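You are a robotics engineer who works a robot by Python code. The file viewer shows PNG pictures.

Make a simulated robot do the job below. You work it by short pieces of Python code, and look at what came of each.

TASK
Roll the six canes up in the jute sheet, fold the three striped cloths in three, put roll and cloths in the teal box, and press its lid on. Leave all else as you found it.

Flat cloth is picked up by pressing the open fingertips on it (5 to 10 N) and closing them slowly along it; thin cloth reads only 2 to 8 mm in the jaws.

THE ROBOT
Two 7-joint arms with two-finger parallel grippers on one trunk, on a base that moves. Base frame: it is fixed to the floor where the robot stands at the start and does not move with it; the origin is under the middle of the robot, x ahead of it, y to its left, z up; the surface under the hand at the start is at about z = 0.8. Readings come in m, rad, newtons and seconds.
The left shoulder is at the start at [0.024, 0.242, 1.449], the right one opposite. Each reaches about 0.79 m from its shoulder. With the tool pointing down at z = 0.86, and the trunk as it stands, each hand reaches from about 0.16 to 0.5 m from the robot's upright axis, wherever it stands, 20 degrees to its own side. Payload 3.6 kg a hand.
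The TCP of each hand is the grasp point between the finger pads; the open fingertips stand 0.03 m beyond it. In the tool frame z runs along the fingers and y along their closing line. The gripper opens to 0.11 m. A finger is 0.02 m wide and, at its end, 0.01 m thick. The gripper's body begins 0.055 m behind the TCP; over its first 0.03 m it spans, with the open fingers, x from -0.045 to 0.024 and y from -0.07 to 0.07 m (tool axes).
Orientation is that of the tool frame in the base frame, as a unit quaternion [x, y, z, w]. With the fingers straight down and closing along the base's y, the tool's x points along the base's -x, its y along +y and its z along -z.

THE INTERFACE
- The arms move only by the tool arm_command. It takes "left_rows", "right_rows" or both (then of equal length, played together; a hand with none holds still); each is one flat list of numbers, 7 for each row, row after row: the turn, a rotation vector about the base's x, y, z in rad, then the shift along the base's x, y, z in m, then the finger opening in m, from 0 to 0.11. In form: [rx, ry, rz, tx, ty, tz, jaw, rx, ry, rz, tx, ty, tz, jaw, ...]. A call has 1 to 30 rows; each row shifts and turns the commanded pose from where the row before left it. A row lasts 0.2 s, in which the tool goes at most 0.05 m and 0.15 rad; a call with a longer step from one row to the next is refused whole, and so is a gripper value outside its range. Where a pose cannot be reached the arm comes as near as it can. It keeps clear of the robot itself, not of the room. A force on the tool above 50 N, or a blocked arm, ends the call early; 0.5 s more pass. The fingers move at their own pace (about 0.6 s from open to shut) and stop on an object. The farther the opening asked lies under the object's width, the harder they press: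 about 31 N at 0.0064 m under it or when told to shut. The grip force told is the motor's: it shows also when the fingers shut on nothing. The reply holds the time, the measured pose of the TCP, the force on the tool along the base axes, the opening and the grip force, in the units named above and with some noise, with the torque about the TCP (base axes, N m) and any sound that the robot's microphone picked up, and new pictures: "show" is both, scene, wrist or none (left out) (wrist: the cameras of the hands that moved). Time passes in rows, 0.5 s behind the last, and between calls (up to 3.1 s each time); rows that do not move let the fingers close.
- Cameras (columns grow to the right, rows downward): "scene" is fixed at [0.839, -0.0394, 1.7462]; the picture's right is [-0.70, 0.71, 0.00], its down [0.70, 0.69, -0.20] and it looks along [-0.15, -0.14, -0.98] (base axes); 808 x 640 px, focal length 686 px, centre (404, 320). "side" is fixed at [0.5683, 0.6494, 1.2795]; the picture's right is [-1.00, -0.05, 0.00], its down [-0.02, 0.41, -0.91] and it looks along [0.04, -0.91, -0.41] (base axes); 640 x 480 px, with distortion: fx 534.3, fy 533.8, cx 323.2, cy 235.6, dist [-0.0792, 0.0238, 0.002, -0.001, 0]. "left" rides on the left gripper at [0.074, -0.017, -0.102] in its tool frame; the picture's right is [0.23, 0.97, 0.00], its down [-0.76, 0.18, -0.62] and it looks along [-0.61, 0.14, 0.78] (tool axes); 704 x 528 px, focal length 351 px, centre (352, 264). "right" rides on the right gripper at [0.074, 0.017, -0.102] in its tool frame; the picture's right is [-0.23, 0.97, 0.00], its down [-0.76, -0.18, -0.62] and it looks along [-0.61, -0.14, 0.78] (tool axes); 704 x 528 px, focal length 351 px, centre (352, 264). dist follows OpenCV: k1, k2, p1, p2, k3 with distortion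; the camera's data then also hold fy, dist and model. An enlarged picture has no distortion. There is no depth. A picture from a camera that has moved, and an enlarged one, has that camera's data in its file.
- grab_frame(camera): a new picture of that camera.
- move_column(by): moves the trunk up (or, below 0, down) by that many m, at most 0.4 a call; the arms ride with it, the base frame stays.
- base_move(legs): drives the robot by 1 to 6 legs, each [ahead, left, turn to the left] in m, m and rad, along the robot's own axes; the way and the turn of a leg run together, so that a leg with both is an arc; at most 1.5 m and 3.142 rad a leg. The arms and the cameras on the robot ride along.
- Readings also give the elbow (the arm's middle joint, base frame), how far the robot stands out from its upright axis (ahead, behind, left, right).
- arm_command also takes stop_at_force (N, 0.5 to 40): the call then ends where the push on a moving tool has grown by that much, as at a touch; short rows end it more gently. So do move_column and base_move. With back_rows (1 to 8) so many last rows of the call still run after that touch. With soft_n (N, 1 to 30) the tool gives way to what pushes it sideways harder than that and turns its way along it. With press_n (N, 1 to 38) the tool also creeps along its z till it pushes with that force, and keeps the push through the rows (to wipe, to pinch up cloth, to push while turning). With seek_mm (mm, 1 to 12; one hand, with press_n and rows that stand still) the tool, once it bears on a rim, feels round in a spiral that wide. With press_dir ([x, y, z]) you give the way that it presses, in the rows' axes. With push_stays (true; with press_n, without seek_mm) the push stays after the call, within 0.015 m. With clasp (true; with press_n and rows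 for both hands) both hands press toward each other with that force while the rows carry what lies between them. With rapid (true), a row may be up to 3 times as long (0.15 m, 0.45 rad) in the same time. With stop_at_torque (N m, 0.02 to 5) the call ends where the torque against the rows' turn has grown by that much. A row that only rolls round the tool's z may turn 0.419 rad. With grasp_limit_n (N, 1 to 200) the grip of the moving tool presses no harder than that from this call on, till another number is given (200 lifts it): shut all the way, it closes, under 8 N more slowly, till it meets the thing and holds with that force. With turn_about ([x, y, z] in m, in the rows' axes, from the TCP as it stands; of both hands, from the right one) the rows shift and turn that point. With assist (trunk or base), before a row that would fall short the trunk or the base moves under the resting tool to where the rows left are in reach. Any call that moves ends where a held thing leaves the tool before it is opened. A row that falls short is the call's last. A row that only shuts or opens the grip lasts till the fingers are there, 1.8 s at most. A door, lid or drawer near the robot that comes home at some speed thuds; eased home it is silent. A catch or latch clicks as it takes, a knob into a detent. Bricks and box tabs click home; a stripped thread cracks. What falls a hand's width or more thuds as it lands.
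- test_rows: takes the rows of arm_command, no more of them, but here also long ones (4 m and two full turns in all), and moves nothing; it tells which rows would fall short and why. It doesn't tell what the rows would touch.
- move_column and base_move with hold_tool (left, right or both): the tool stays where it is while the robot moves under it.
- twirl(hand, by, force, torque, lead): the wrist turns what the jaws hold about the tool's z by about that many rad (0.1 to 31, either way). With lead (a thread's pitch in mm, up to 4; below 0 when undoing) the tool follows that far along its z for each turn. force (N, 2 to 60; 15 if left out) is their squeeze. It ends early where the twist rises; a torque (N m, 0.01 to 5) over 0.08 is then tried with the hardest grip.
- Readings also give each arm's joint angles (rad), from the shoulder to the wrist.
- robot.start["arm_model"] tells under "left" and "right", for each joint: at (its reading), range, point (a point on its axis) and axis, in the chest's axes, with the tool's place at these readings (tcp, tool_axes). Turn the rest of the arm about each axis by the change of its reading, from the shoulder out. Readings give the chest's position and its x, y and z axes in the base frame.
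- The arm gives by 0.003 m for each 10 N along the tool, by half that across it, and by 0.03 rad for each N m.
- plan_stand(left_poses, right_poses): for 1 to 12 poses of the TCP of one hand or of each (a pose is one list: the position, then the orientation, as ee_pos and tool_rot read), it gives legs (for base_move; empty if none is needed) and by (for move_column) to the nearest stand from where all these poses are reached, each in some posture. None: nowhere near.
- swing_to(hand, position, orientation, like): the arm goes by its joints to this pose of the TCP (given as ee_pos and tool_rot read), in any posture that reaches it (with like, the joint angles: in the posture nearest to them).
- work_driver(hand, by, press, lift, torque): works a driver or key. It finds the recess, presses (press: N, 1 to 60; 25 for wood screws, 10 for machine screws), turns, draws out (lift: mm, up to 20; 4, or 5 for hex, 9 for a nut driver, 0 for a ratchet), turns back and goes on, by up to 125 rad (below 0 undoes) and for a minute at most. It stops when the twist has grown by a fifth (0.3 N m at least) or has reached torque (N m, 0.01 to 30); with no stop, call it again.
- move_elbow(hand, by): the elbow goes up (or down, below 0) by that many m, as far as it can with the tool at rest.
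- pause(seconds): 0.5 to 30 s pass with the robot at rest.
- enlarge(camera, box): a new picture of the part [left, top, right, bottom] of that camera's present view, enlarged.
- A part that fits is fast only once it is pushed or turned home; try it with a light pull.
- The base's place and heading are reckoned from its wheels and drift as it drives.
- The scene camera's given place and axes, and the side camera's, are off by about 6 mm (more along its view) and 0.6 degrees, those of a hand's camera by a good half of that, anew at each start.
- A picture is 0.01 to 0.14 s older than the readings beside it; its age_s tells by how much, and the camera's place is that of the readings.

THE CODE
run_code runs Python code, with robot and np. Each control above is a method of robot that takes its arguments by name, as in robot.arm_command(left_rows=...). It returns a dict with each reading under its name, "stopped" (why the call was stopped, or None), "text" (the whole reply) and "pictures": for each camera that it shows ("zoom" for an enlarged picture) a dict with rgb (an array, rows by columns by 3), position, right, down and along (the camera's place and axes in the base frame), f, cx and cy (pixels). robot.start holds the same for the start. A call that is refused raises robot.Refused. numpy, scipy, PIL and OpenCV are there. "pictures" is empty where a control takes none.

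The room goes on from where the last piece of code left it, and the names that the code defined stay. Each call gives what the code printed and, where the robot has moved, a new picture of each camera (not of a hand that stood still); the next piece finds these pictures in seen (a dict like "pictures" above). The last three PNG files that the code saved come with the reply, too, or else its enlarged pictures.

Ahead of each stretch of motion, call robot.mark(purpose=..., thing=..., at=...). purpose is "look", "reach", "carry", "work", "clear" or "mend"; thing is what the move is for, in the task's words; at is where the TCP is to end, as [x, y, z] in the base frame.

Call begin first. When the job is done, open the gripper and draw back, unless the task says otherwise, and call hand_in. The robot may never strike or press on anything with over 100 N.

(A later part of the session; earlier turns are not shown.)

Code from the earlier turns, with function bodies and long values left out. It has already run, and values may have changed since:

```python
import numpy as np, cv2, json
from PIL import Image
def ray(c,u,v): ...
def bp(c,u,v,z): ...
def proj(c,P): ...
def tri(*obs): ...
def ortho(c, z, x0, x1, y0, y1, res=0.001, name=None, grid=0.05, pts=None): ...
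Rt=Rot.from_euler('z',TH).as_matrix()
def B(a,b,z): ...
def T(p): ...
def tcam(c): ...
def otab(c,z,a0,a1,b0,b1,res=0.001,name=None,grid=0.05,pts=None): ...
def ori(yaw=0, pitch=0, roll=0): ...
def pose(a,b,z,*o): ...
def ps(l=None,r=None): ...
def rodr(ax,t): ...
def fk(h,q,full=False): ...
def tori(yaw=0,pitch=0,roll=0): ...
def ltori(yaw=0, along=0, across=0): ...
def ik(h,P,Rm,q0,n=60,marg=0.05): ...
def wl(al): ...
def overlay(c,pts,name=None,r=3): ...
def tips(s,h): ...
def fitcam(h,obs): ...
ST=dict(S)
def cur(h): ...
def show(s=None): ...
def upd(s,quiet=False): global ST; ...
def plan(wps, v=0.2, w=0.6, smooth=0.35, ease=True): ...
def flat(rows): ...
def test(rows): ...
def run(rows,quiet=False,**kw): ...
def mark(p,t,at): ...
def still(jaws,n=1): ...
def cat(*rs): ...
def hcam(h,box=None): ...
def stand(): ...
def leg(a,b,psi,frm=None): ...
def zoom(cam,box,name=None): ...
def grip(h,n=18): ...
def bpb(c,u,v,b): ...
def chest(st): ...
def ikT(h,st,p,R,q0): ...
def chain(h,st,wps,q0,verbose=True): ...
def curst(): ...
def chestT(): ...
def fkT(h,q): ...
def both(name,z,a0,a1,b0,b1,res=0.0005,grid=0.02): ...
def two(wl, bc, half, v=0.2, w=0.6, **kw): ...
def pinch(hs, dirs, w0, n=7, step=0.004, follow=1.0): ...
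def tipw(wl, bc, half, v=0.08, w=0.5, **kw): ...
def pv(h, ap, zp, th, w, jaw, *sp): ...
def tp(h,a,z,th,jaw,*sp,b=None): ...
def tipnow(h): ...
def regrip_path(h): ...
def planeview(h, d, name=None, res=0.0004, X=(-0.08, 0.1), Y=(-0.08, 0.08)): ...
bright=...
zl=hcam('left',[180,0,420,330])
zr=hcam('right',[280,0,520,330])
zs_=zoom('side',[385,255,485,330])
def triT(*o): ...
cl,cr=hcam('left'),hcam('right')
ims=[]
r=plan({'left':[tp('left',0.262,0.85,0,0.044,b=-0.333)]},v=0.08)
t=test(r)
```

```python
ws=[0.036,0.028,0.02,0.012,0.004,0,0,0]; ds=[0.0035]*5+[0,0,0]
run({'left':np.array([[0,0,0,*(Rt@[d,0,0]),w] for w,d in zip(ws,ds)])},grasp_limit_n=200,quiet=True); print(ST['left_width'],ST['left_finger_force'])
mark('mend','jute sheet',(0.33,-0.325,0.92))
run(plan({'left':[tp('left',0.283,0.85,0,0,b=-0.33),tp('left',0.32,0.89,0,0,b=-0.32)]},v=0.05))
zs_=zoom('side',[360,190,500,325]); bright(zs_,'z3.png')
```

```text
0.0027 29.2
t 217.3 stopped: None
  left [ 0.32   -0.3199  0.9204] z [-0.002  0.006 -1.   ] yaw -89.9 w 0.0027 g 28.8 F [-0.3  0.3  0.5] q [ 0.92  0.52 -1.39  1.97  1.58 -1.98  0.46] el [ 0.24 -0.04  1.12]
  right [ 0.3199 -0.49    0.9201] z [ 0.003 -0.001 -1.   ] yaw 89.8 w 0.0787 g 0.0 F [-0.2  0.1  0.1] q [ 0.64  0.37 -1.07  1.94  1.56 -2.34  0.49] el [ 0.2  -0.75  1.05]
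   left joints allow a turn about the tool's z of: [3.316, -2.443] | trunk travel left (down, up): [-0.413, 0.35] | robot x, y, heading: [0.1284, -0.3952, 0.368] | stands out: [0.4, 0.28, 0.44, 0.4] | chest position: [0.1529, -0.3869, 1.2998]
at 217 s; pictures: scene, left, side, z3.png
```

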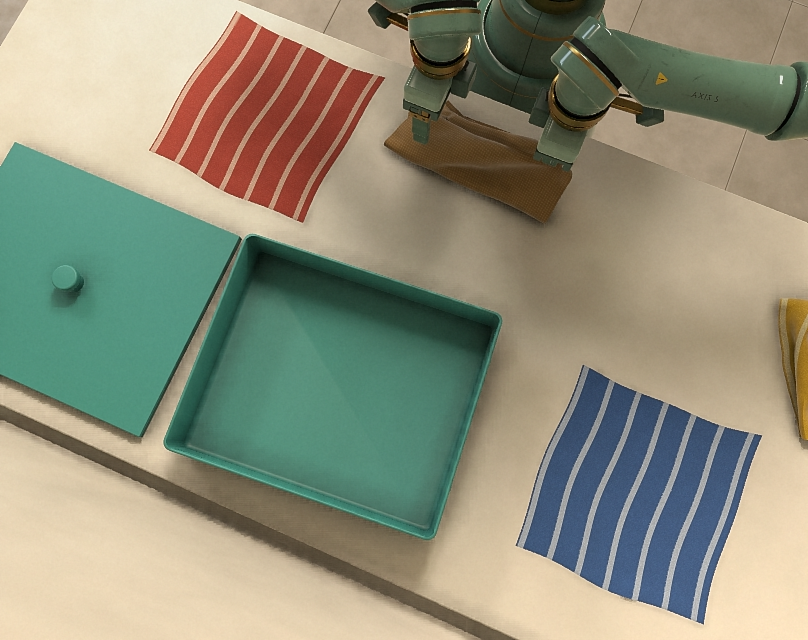

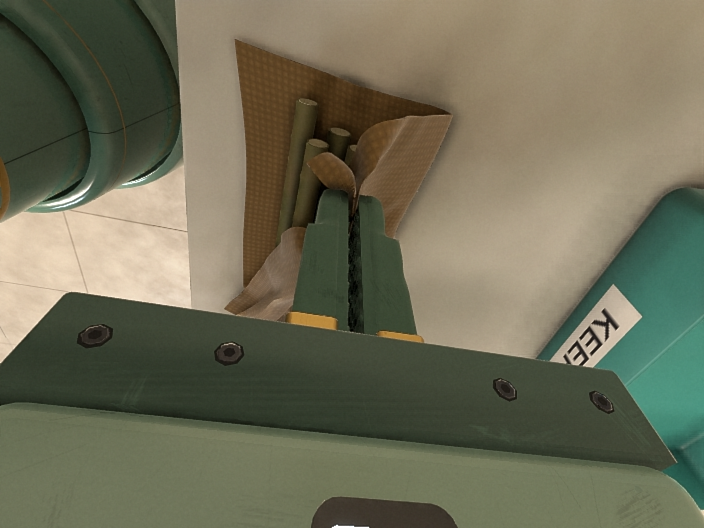

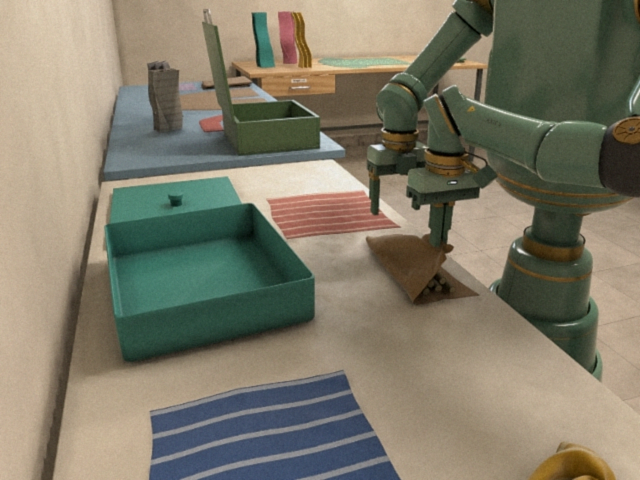

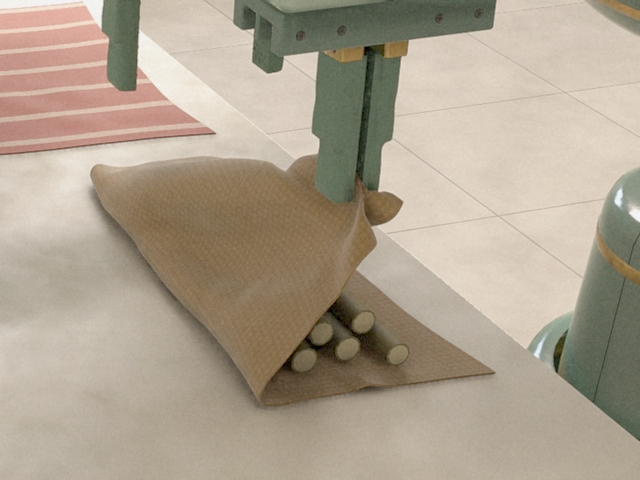

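```python
cr=hcam('right'); Image.fromarray(cr['rgb']).save('z1.png')
otab(cr,0.803,0.2,0.42,-0.58,-0.3,0.0004,'o1.png',grid=0.02)
zoom('scene',[360,60,600,250],'z2.png');
```

```text
at 217 s; pictures: z1.png, o1.png, z2.png
```

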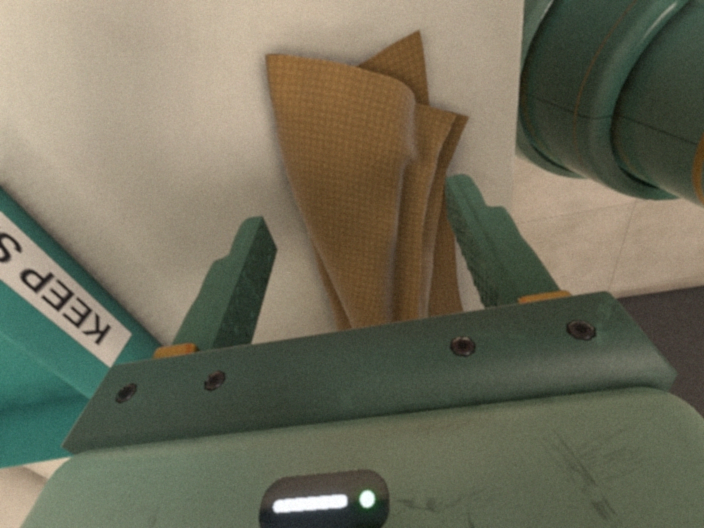

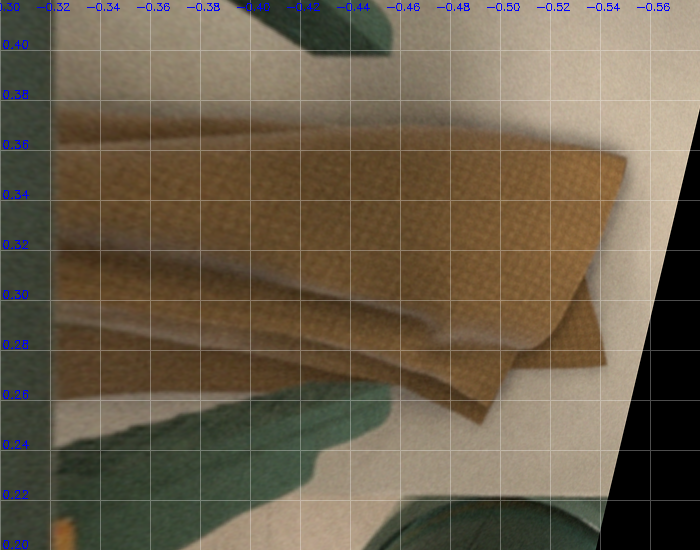

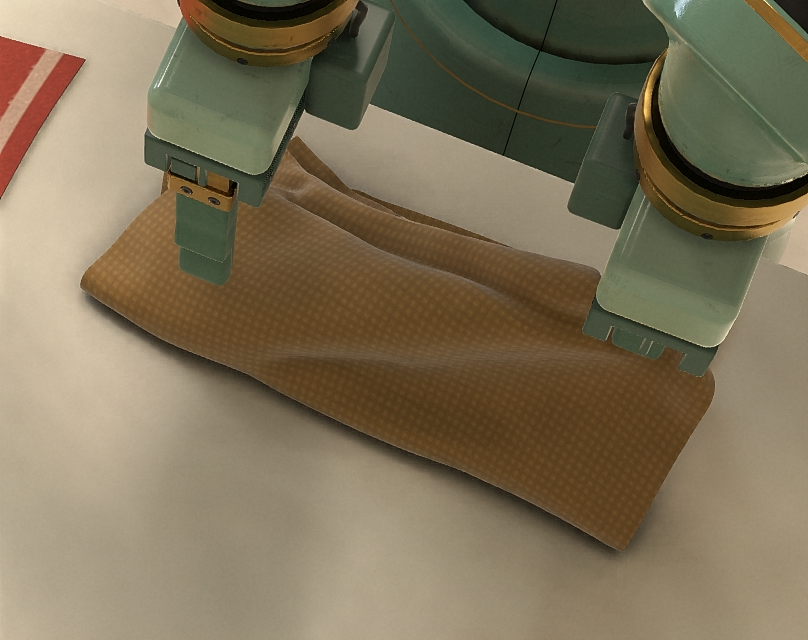

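```python
mark('mend','jute sheet',(0.263,-0.475,0.84))
r=plan({'right':[tp('right',0.275,0.865,0,0.04,b=-0.478),tp('right',0.260,0.835,0,0.034,0.06,b=-0.475)]},v=0.1); print(test(r))
run(r,quiet=True)
run(plan({'right':[tp('right',0.260,0.8035,0,0.034,b=-0.475)]},v=0.025,ease=False),stop_at_force=2.0)
zoom('right',[200,60,520,300],'z2.png');
```

```text
every row is in reach
t 221.1 stopped: None
  left [ 0.3196 -0.32    0.92  ] z [-0.001  0.004 -1.   ] yaw -90.0 w 0.0027 g 29.0 F [-0.5  0.2  0.5] q [ 0.92  0.52 -1.39  1.97  1.58 -1.98  0.45] el [ 0.24 -0.04  1.12]
  right [ 0.2617 -0.4751  0.8392] z [ 0.  0. -1.] yaw 90.1 w 0.0342 g 0.2 F [-0.9  0.5  1.1] q [ 0.43  0.35 -1.16  1.87  1.18 -2.09  0.33] el [ 0.14 -0.74  1.02]
   right joints allow a turn about the tool's z of: [2.618, -3.491] | trunk travel left (down, up): [-0.413, 0.35] | robot x, y, heading: [0.1284, -0.3952, 0.368] | stands out: [0.4, 0.28, 0.44, 0.39] | chest position: [0.1527, -0.3871, 1.3002]
at 221 s; pictures: scene, right, side, z2.png
```

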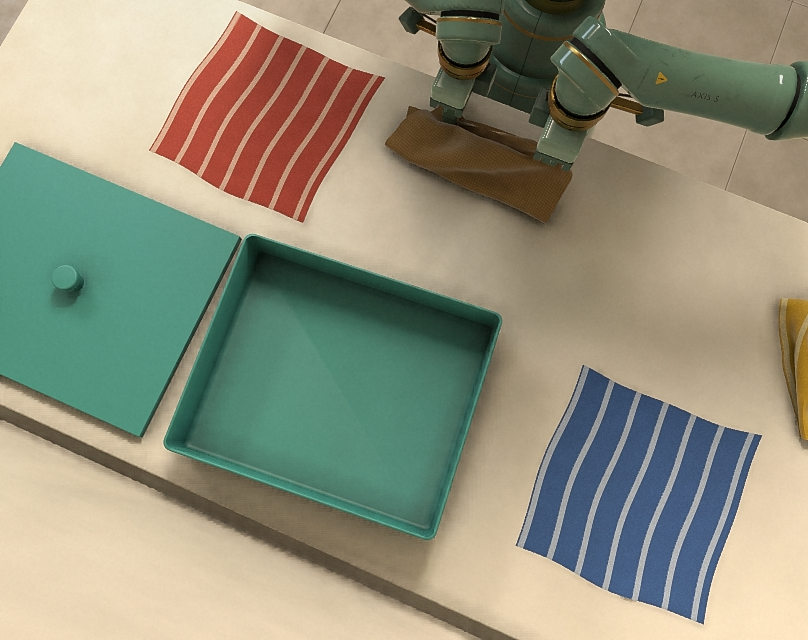

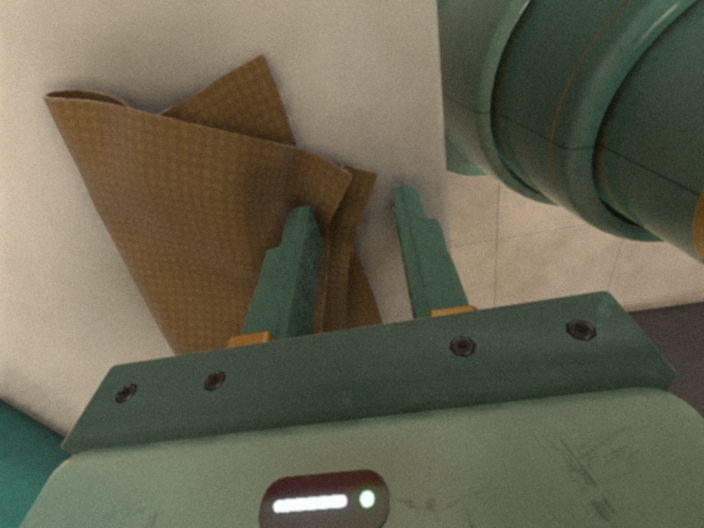

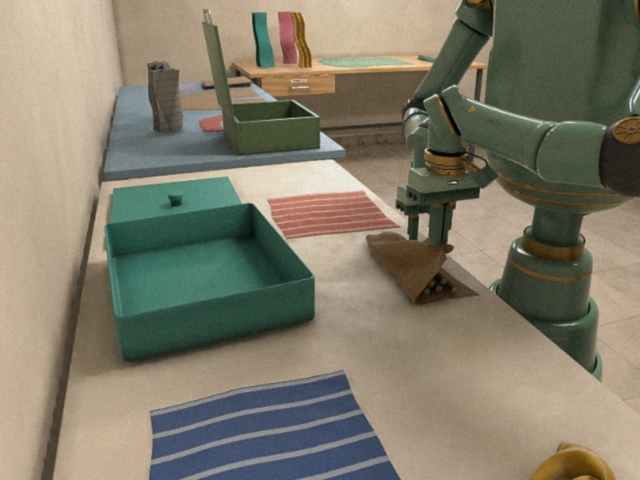

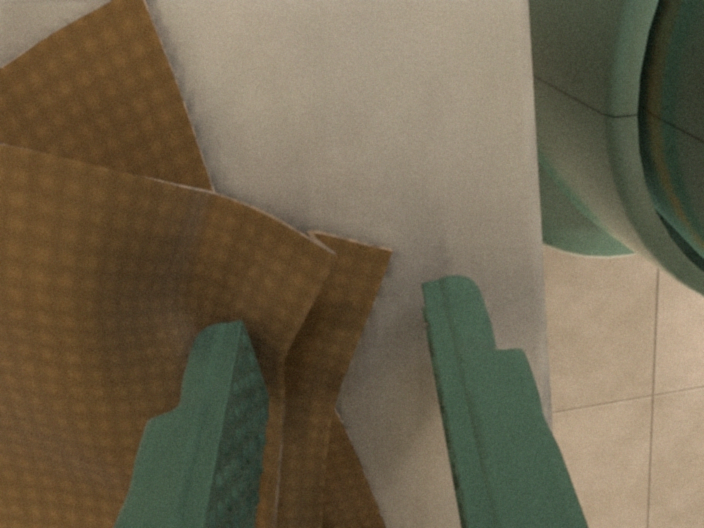

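```python
ws=[0.027,0.02,0.012,0.004,0,0,0]; ds=[0.0035]*4+[0,0,0]
run({'right':np.array([[0,0,0,*(Rt@[d,0,0]),w] for w,d in zip(ws,ds)])},grasp_limit_n=200,quiet=True); print(ST['right_width'],ST['right_finger_force'])
mark('mend','jute sheet',(0.478,-0.315,0.845))
W={'left':[tp('left',a,z,0,0,b=b) for a,z,b in [(0.32,0.89,-0.32),(0.325,0.895,-0.318),(0.36,0.912,-0.315)]],
   'right':[tp('right',a,z,0,0,b=b) for a,z,b in [(0.278,0.835,-0.485),(0.31,0.88,-0.505),(0.365,0.912,-0.518)]]}
r=plan(W,v=0.06); print(test(r)); run(r)
```

```text
0.0016 30.5
every row is in reach
t 226.8 stopped: None
  left [ 0.3595 -0.3153  0.942 ] z [ 0.002 -0.006 -1.   ] yaw -90.0 w 0.0027 g 29.1 F [-0.3 -1.8  0.4] q [ 0.99  0.52 -1.34  1.88  1.66 -1.98  0.37] el [ 0.25 -0.04  1.13]
  right [ 0.3673 -0.5174  0.9468] z [-0.002  0.003 -1.   ] yaw 90.2 w 0.0016 g 31.1 F [0.1 1.8 0. ] q [ 0.74  0.41 -1.    1.86  1.68 -2.35  0.39] el [ 0.22 -0.76  1.08]
   left joints allow a turn about the tool's z of: [3.316, -2.618] | right joints allow a turn about the tool's z of: [2.618, -3.491] | trunk travel left (down, up): [-0.413, 0.35] | robot x, y, heading: [0.1284, -0.3952, 0.368] | stands out: [0.45, 0.28, 0.44, 0.41] | chest position: [0.1529, -0.387, 1.2997]
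at 227 s; pictures: scene, right, left, side
```

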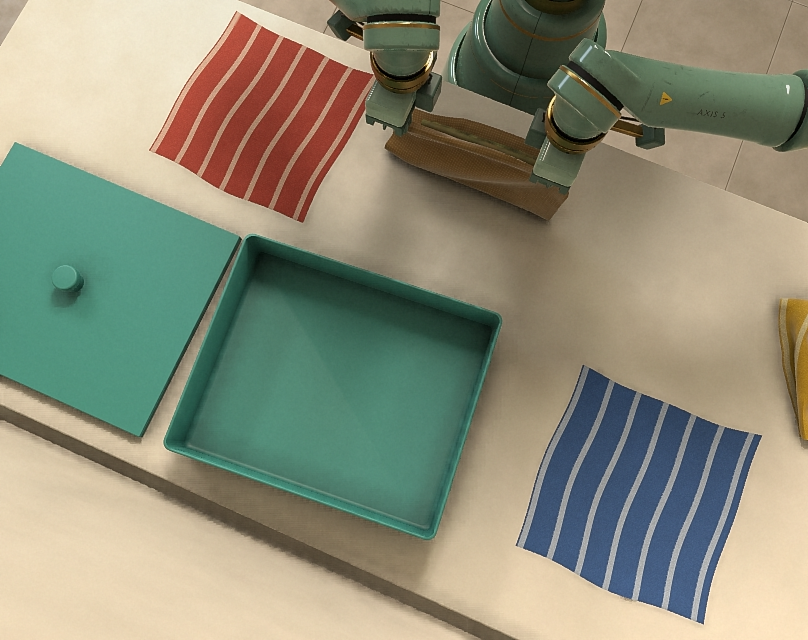

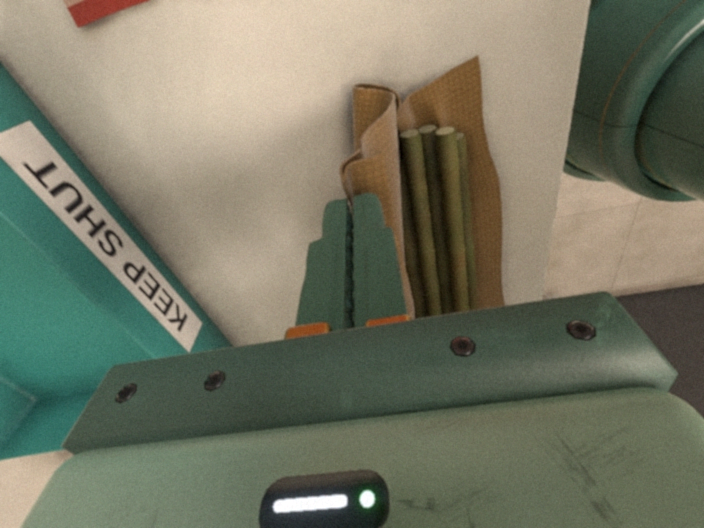

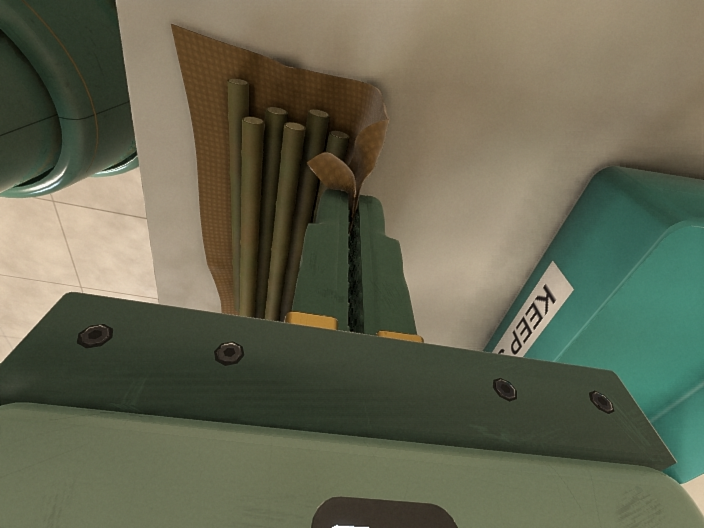

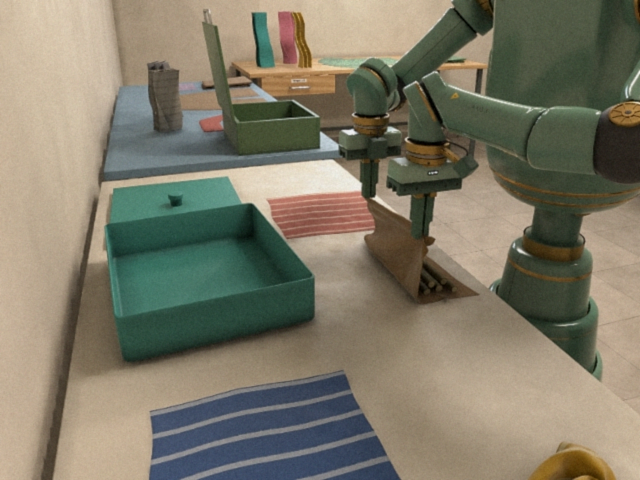

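```python
W={'left':[tp('left',a,z,0,0,b=b) for a,z,b in [(0.425,0.892,-0.319),(0.465,0.85,-0.32),(0.478,0.810,-0.32)]],
   'right':[tp('right',a,z,0,0,b=b) for a,z,b in [(0.43,0.892,-0.518),(0.47,0.85,-0.518),(0.484,0.810,-0.518)]]}
r=plan(W,v=0.06); print(test(r)); run(r)
both('o1.png',0.802,0.22,0.56,-0.58,-0.26,res=0.0005,grid=0.02)
zs_=zoom('side',[300,220,490,340]); bright(zs_,'z3.png')
```

```text
every row is in reach
t 231.3 stopped: None
  left [ 0.4781 -0.3203  0.84  ] z [-0.002  0.003 -1.   ] yaw -89.9 w 0.0027 g 29.0 F [-0.1 -0.3  0.4] q [ 0.95  0.21 -1.26  1.05  1.4  -1.63 -0.28] el [ 0.27 -0.14  1.11]
  right [ 0.4856 -0.5189  0.8459] z [ 0.003  0.002 -1.   ] yaw 90.2 w 0.0016 g 30.3 F [-0.3  0.4  0.4] q [ 0.81  0.14 -0.91  1.05  1.21 -1.8  -0.36] el [ 0.25 -0.68  1.08]
   left joints allow a turn about the tool's z of: [2.618, -3.316] | right joints allow a turn about the tool's z of: [3.665, -2.618] | trunk travel left (down, up): [-0.413, 0.35] | robot x, y, heading: [0.1284, -0.3952, 0.368] | stands out: [0.56, 0.28, 0.36, 0.34] | chest position: [0.153, -0.3868, 1.2992]
at 231 s; pictures: scene, right, left, side, o1.png, z3.png
```

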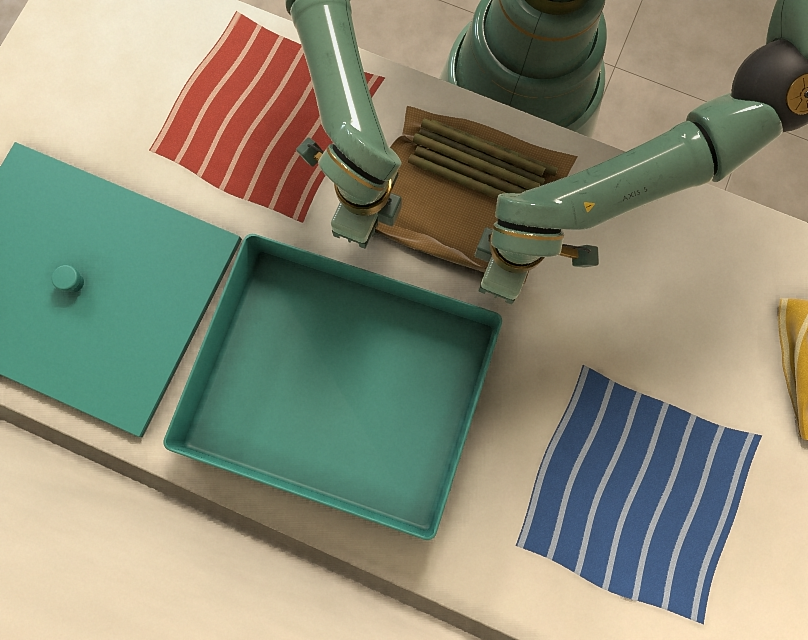

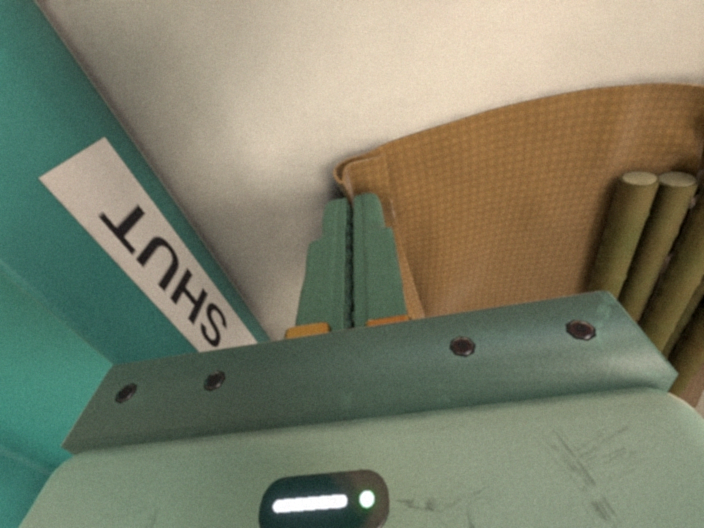

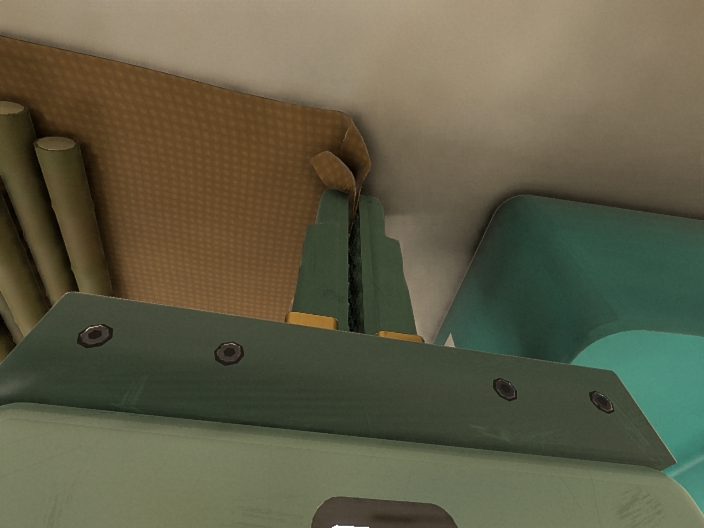

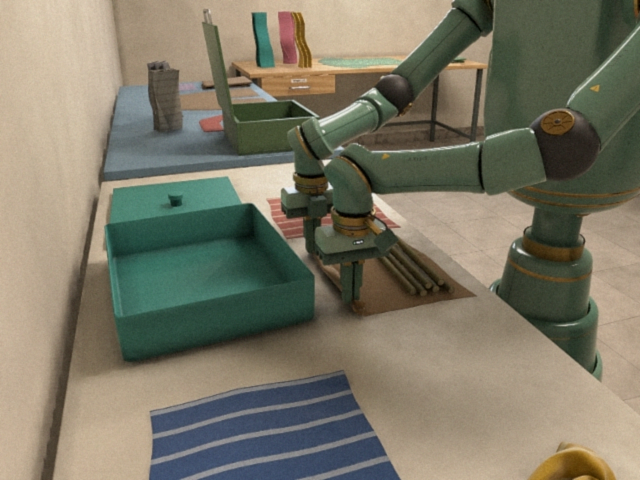

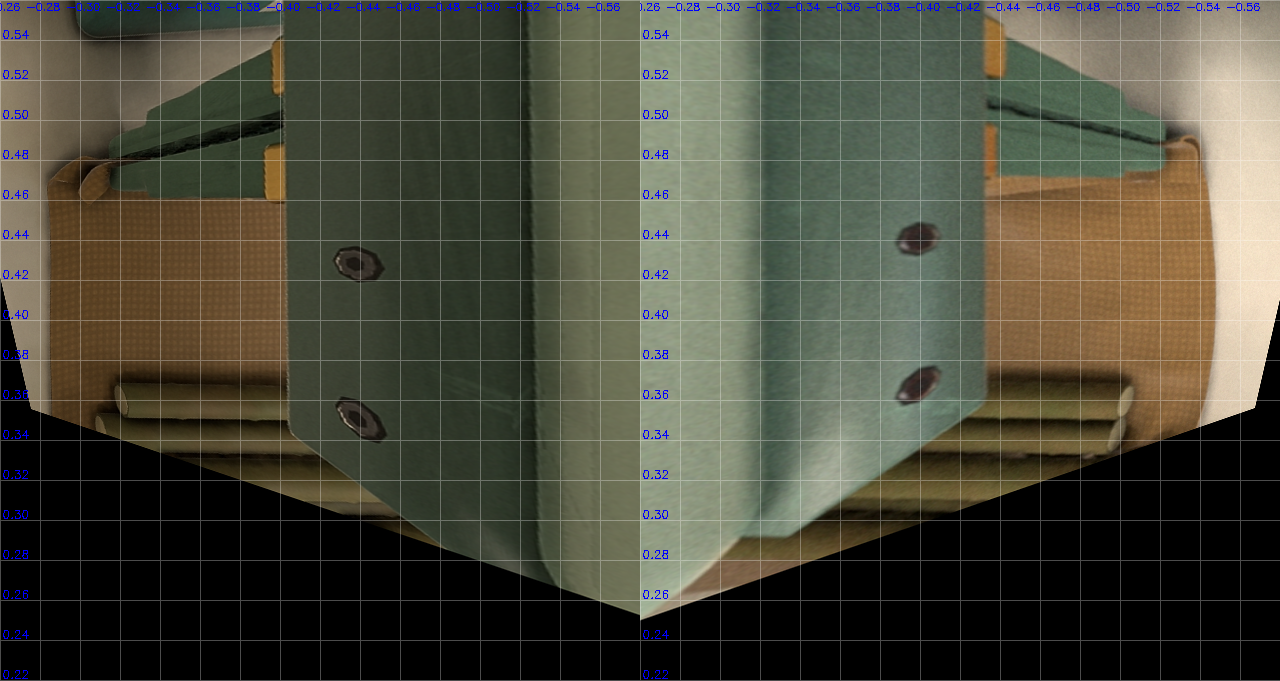

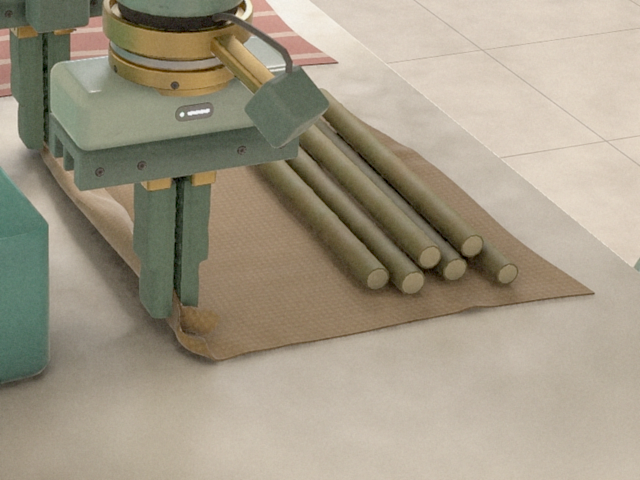

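```python
run(cat(still({'left':0.014,'right':0.014},1),still({'left':0.028,'right':0.028},2)),quiet=True)
mark('mend','canes',(0.332,-0.345,0.89))
W={'left':[tp('left',0.478,0.85,0,0.03,0.07,b=-0.32),tp('left',0.40,0.875,0,0.08,b=-0.335),tp('left',0.332,0.865,0,0.10,b=-0.34)],
   'right':[tp('right',0.484,0.85,0,0.03,b=-0.518),tp('right',0.40,0.875,0,0.08,b=-0.495),tp('right',0.332,0.865,0,0.10,b=-0.475)]}
run(plan(W,v=0.12))
both('o1.png',0.8065,0.24,0.44,-0.56,-0.26,res=0.0004,grid=0.02)
z=zoom('scene',[320,70,600,330]); otab(z,0.802,0.22,0.58,-0.58,-0.24,0.0005,'o2.png',grid=0.02)
```

```text
t 235.2 stopped: None
  left [ 0.3317 -0.341   0.8954] z [ 0.006  0.002 -1.   ] yaw -89.8 w 0.1007 g 0.1 F [-0.5 -0.1  0.7] q [ 0.86  0.44 -1.37  1.84  1.49 -1.95  0.39] el [ 0.24 -0.07  1.1 ]
  right [ 0.3335 -0.475   0.9002] z [-0.001 -0.006 -1.   ] yaw 89.8 w 0.0986 g 0.1 F [ 0.1 -0.1  0.1] q [ 0.59  0.28 -1.03  1.81  1.46 -2.31  0.38] el [ 0.19 -0.72  1.04]
   left joints allow a turn about the tool's z of: [3.316, -2.618] | right joints allow a turn about the tool's z of: [2.793, -3.316] | trunk travel left (down, up): [-0.413, 0.35] | robot x, y, heading: [0.1284, -0.3952, 0.368] | stands out: [0.42, 0.28, 0.41, 0.37] | chest position: [0.1527, -0.3867, 1.3002]
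at 235 s; pictures: scene, right, left, side, o1.png, o2.png
```

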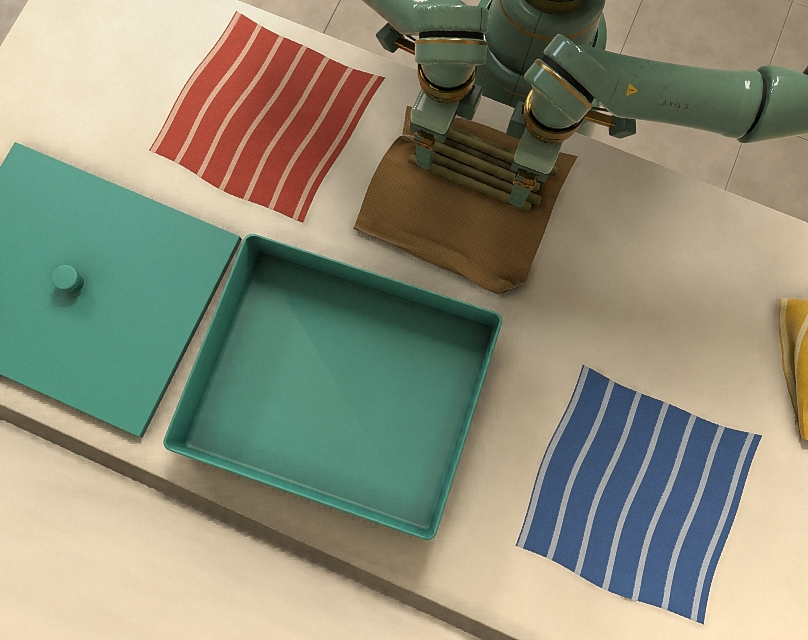

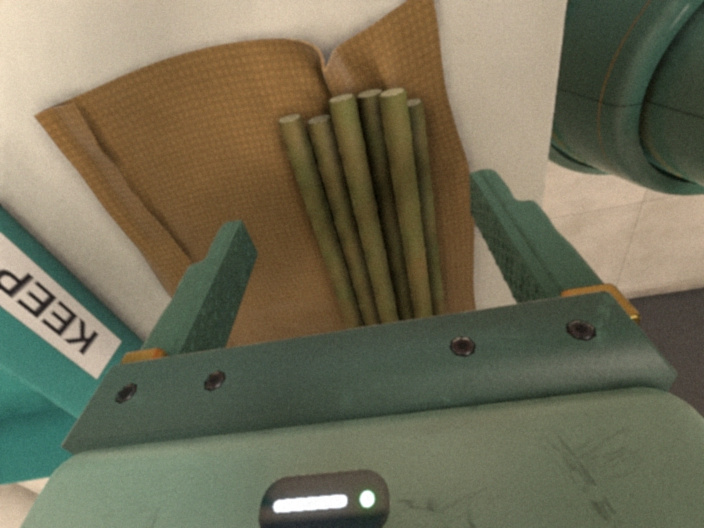

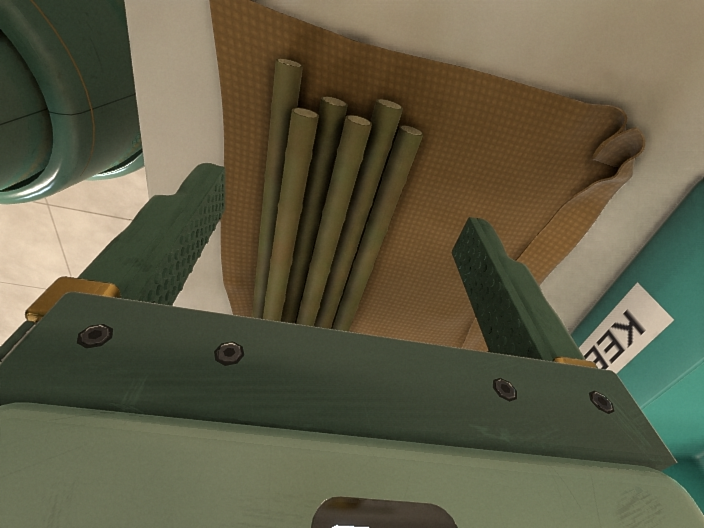

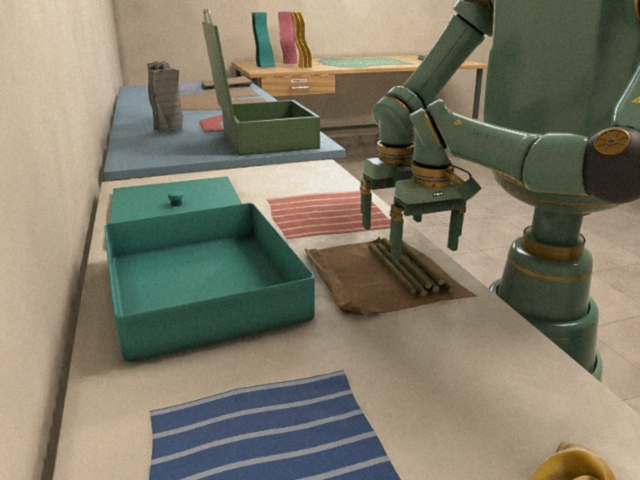

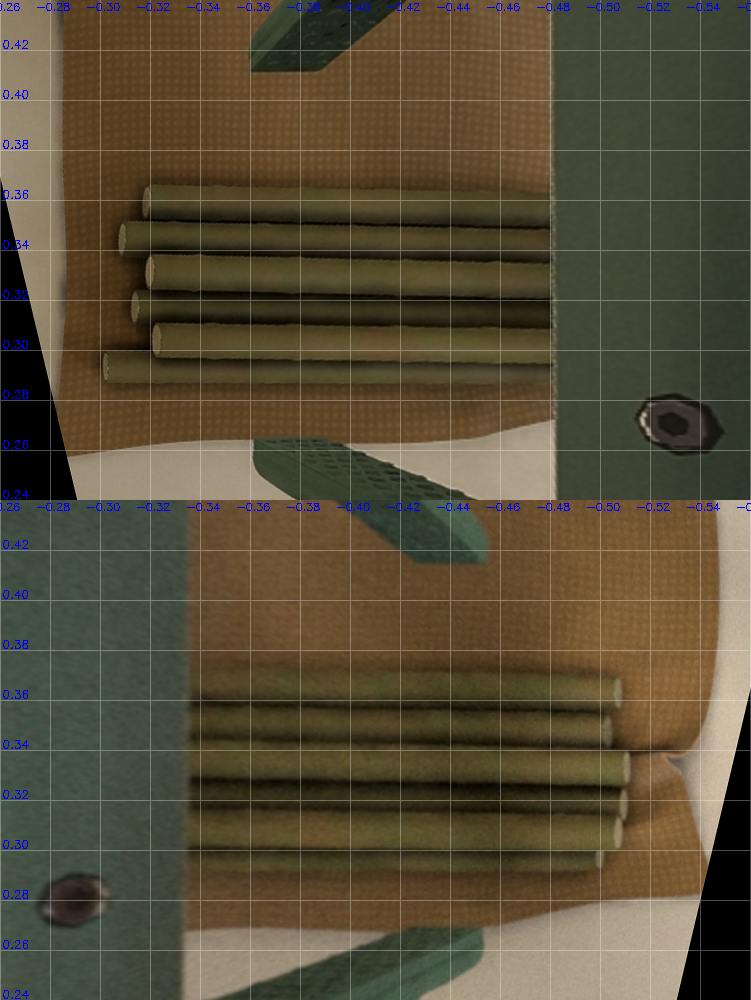

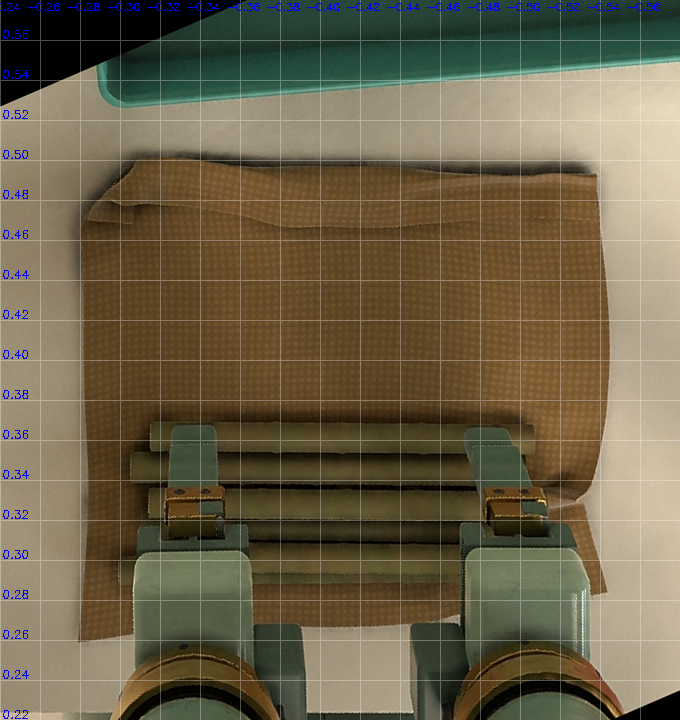

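```python
bc=-0.41; half=0.066
mark('mend','canes',(0.327,bc+half,0.832))
run(tipw([((0.326,0.329),0.84,0,0.092),((0.326,0.329),0.8025,0,0.092,0.04)],bc,half,v=0.07),quiet=True)
print(ST['left_wrist_force'],ST['right_wrist_force'])
r={h:np.array([[0,0,0,*(Rt@[0.0008 if w>0.06 else 0,0,0]),w] for w in list(np.arange(0.088,0.042,-0.004))+[0.04]*3]) for h in ('left','right')}
run(r,grasp_limit_n=16)
zs_=zoom('side',[370,240,490,330]); bright(zs_,'z3.png')
```

```text
[-0.2, -0.2, 1.0] [0.0, 0.0, 0.1]
t 261.1 stopped: None
  left [ 0.3314 -0.3436  0.8318] z [-0.006 -0.002 -1.   ] yaw -89.8 w 0.0595 g 14.9 F [1.4 1.1 0.4] q [ 0.77  0.39 -1.39  1.66  1.32 -1.77  0.22] el [ 0.22 -0.08  1.07]
  right [ 0.3365 -0.4756  0.8377] z [ 0.001 -0.002 -1.   ] yaw 90.1 w 0.0596 g 14.7 F [-1.8 -1.   0.2] q [ 0.52  0.26 -1.03  1.64  1.2  -2.04  0.12] el [ 0.17 -0.71  1.03]
   left joints allow a turn about the tool's z of: [3.316, -3.316] | right joints allow a turn about the tool's z of: [2.443, -3.142] | trunk travel left (down, up): [-0.413, 0.35] | robot x, y, heading: [0.1284, -0.3952, 0.368] | stands out: [0.41, 0.28, 0.4, 0.37] | chest position: [0.1529, -0.3869, 1.2994]
at 261 s; pictures: scene, right, left, side, z3.png
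```

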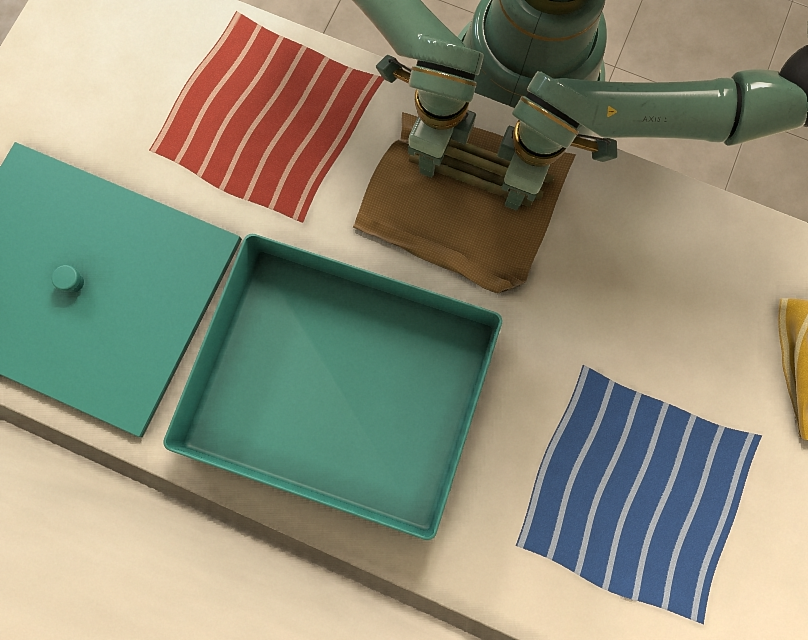

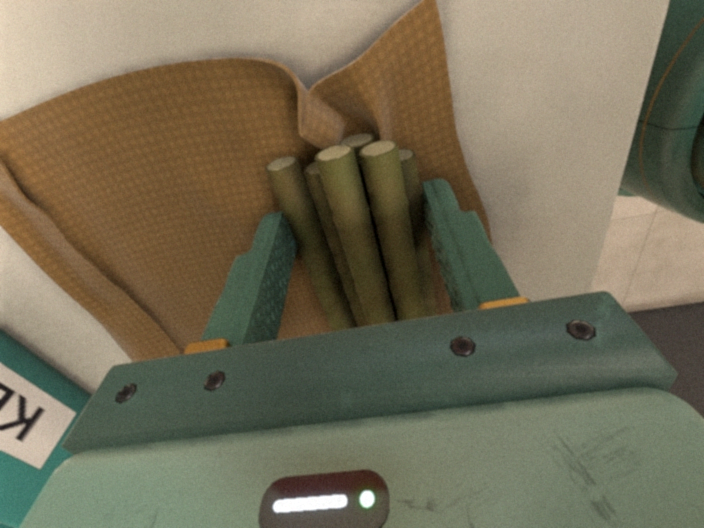

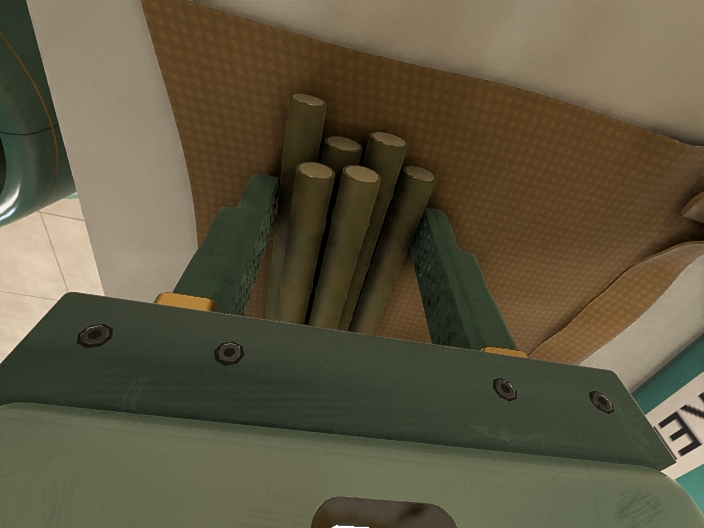

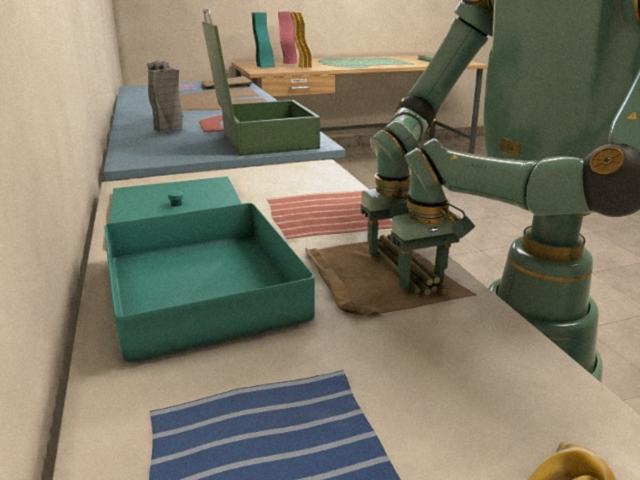

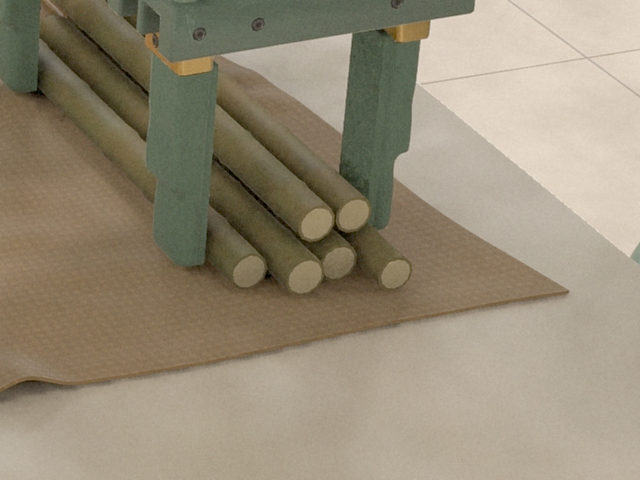

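```python
mark('mend','canes',(0.367,bc+half,0.832))
r=tipw([((0.3315,0.3345),0.817,0,0.04),((0.367,0.369),0.817,0,0.04),((0.367,0.369),0.8028,0,0.04,0.02)],bc,half,v=0.035)
run(r)
zs_=zoom('side',[350,235,490,330]); bright(zs_,'z3.png')
both('o1.png',0.80,0.22,0.42,-0.56,-0.26,res=0.0004,grid=0.02)
```

```text
t 264.6 stopped: None
  left [ 0.3675 -0.344   0.8328] z [-0.001  0.002 -1.   ] yaw -90.3 w 0.0592 g 13.7 F [ 0.1  1.4 -0.3] q [ 0.81  0.35 -1.36  1.54  1.34 -1.74  0.11] el [ 0.23 -0.09  1.08]
  right [ 0.3716 -0.4759  0.8385] z [-0.001  0.004 -1.   ] yaw 89.9 w 0.0593 g 13.8 F [-0.3 -1.5 -0.7] q [ 0.58  0.22 -1.    1.52  1.21 -1.99  0.03] el [ 0.19 -0.7   1.04]
   left joints allow a turn about the tool's z of: [3.142, -3.316] | right joints allow a turn about the tool's z of: [2.618, -3.142] | trunk travel left (down, up): [-0.413, 0.35] | robot x, y, heading: [0.1284, -0.3952, 0.368] | stands out: [0.45, 0.28, 0.39, 0.36] | chest position: [0.1531, -0.3868, 1.2994]
at 265 s; pictures: scene, right, left, side, z3.png, o1.png
```

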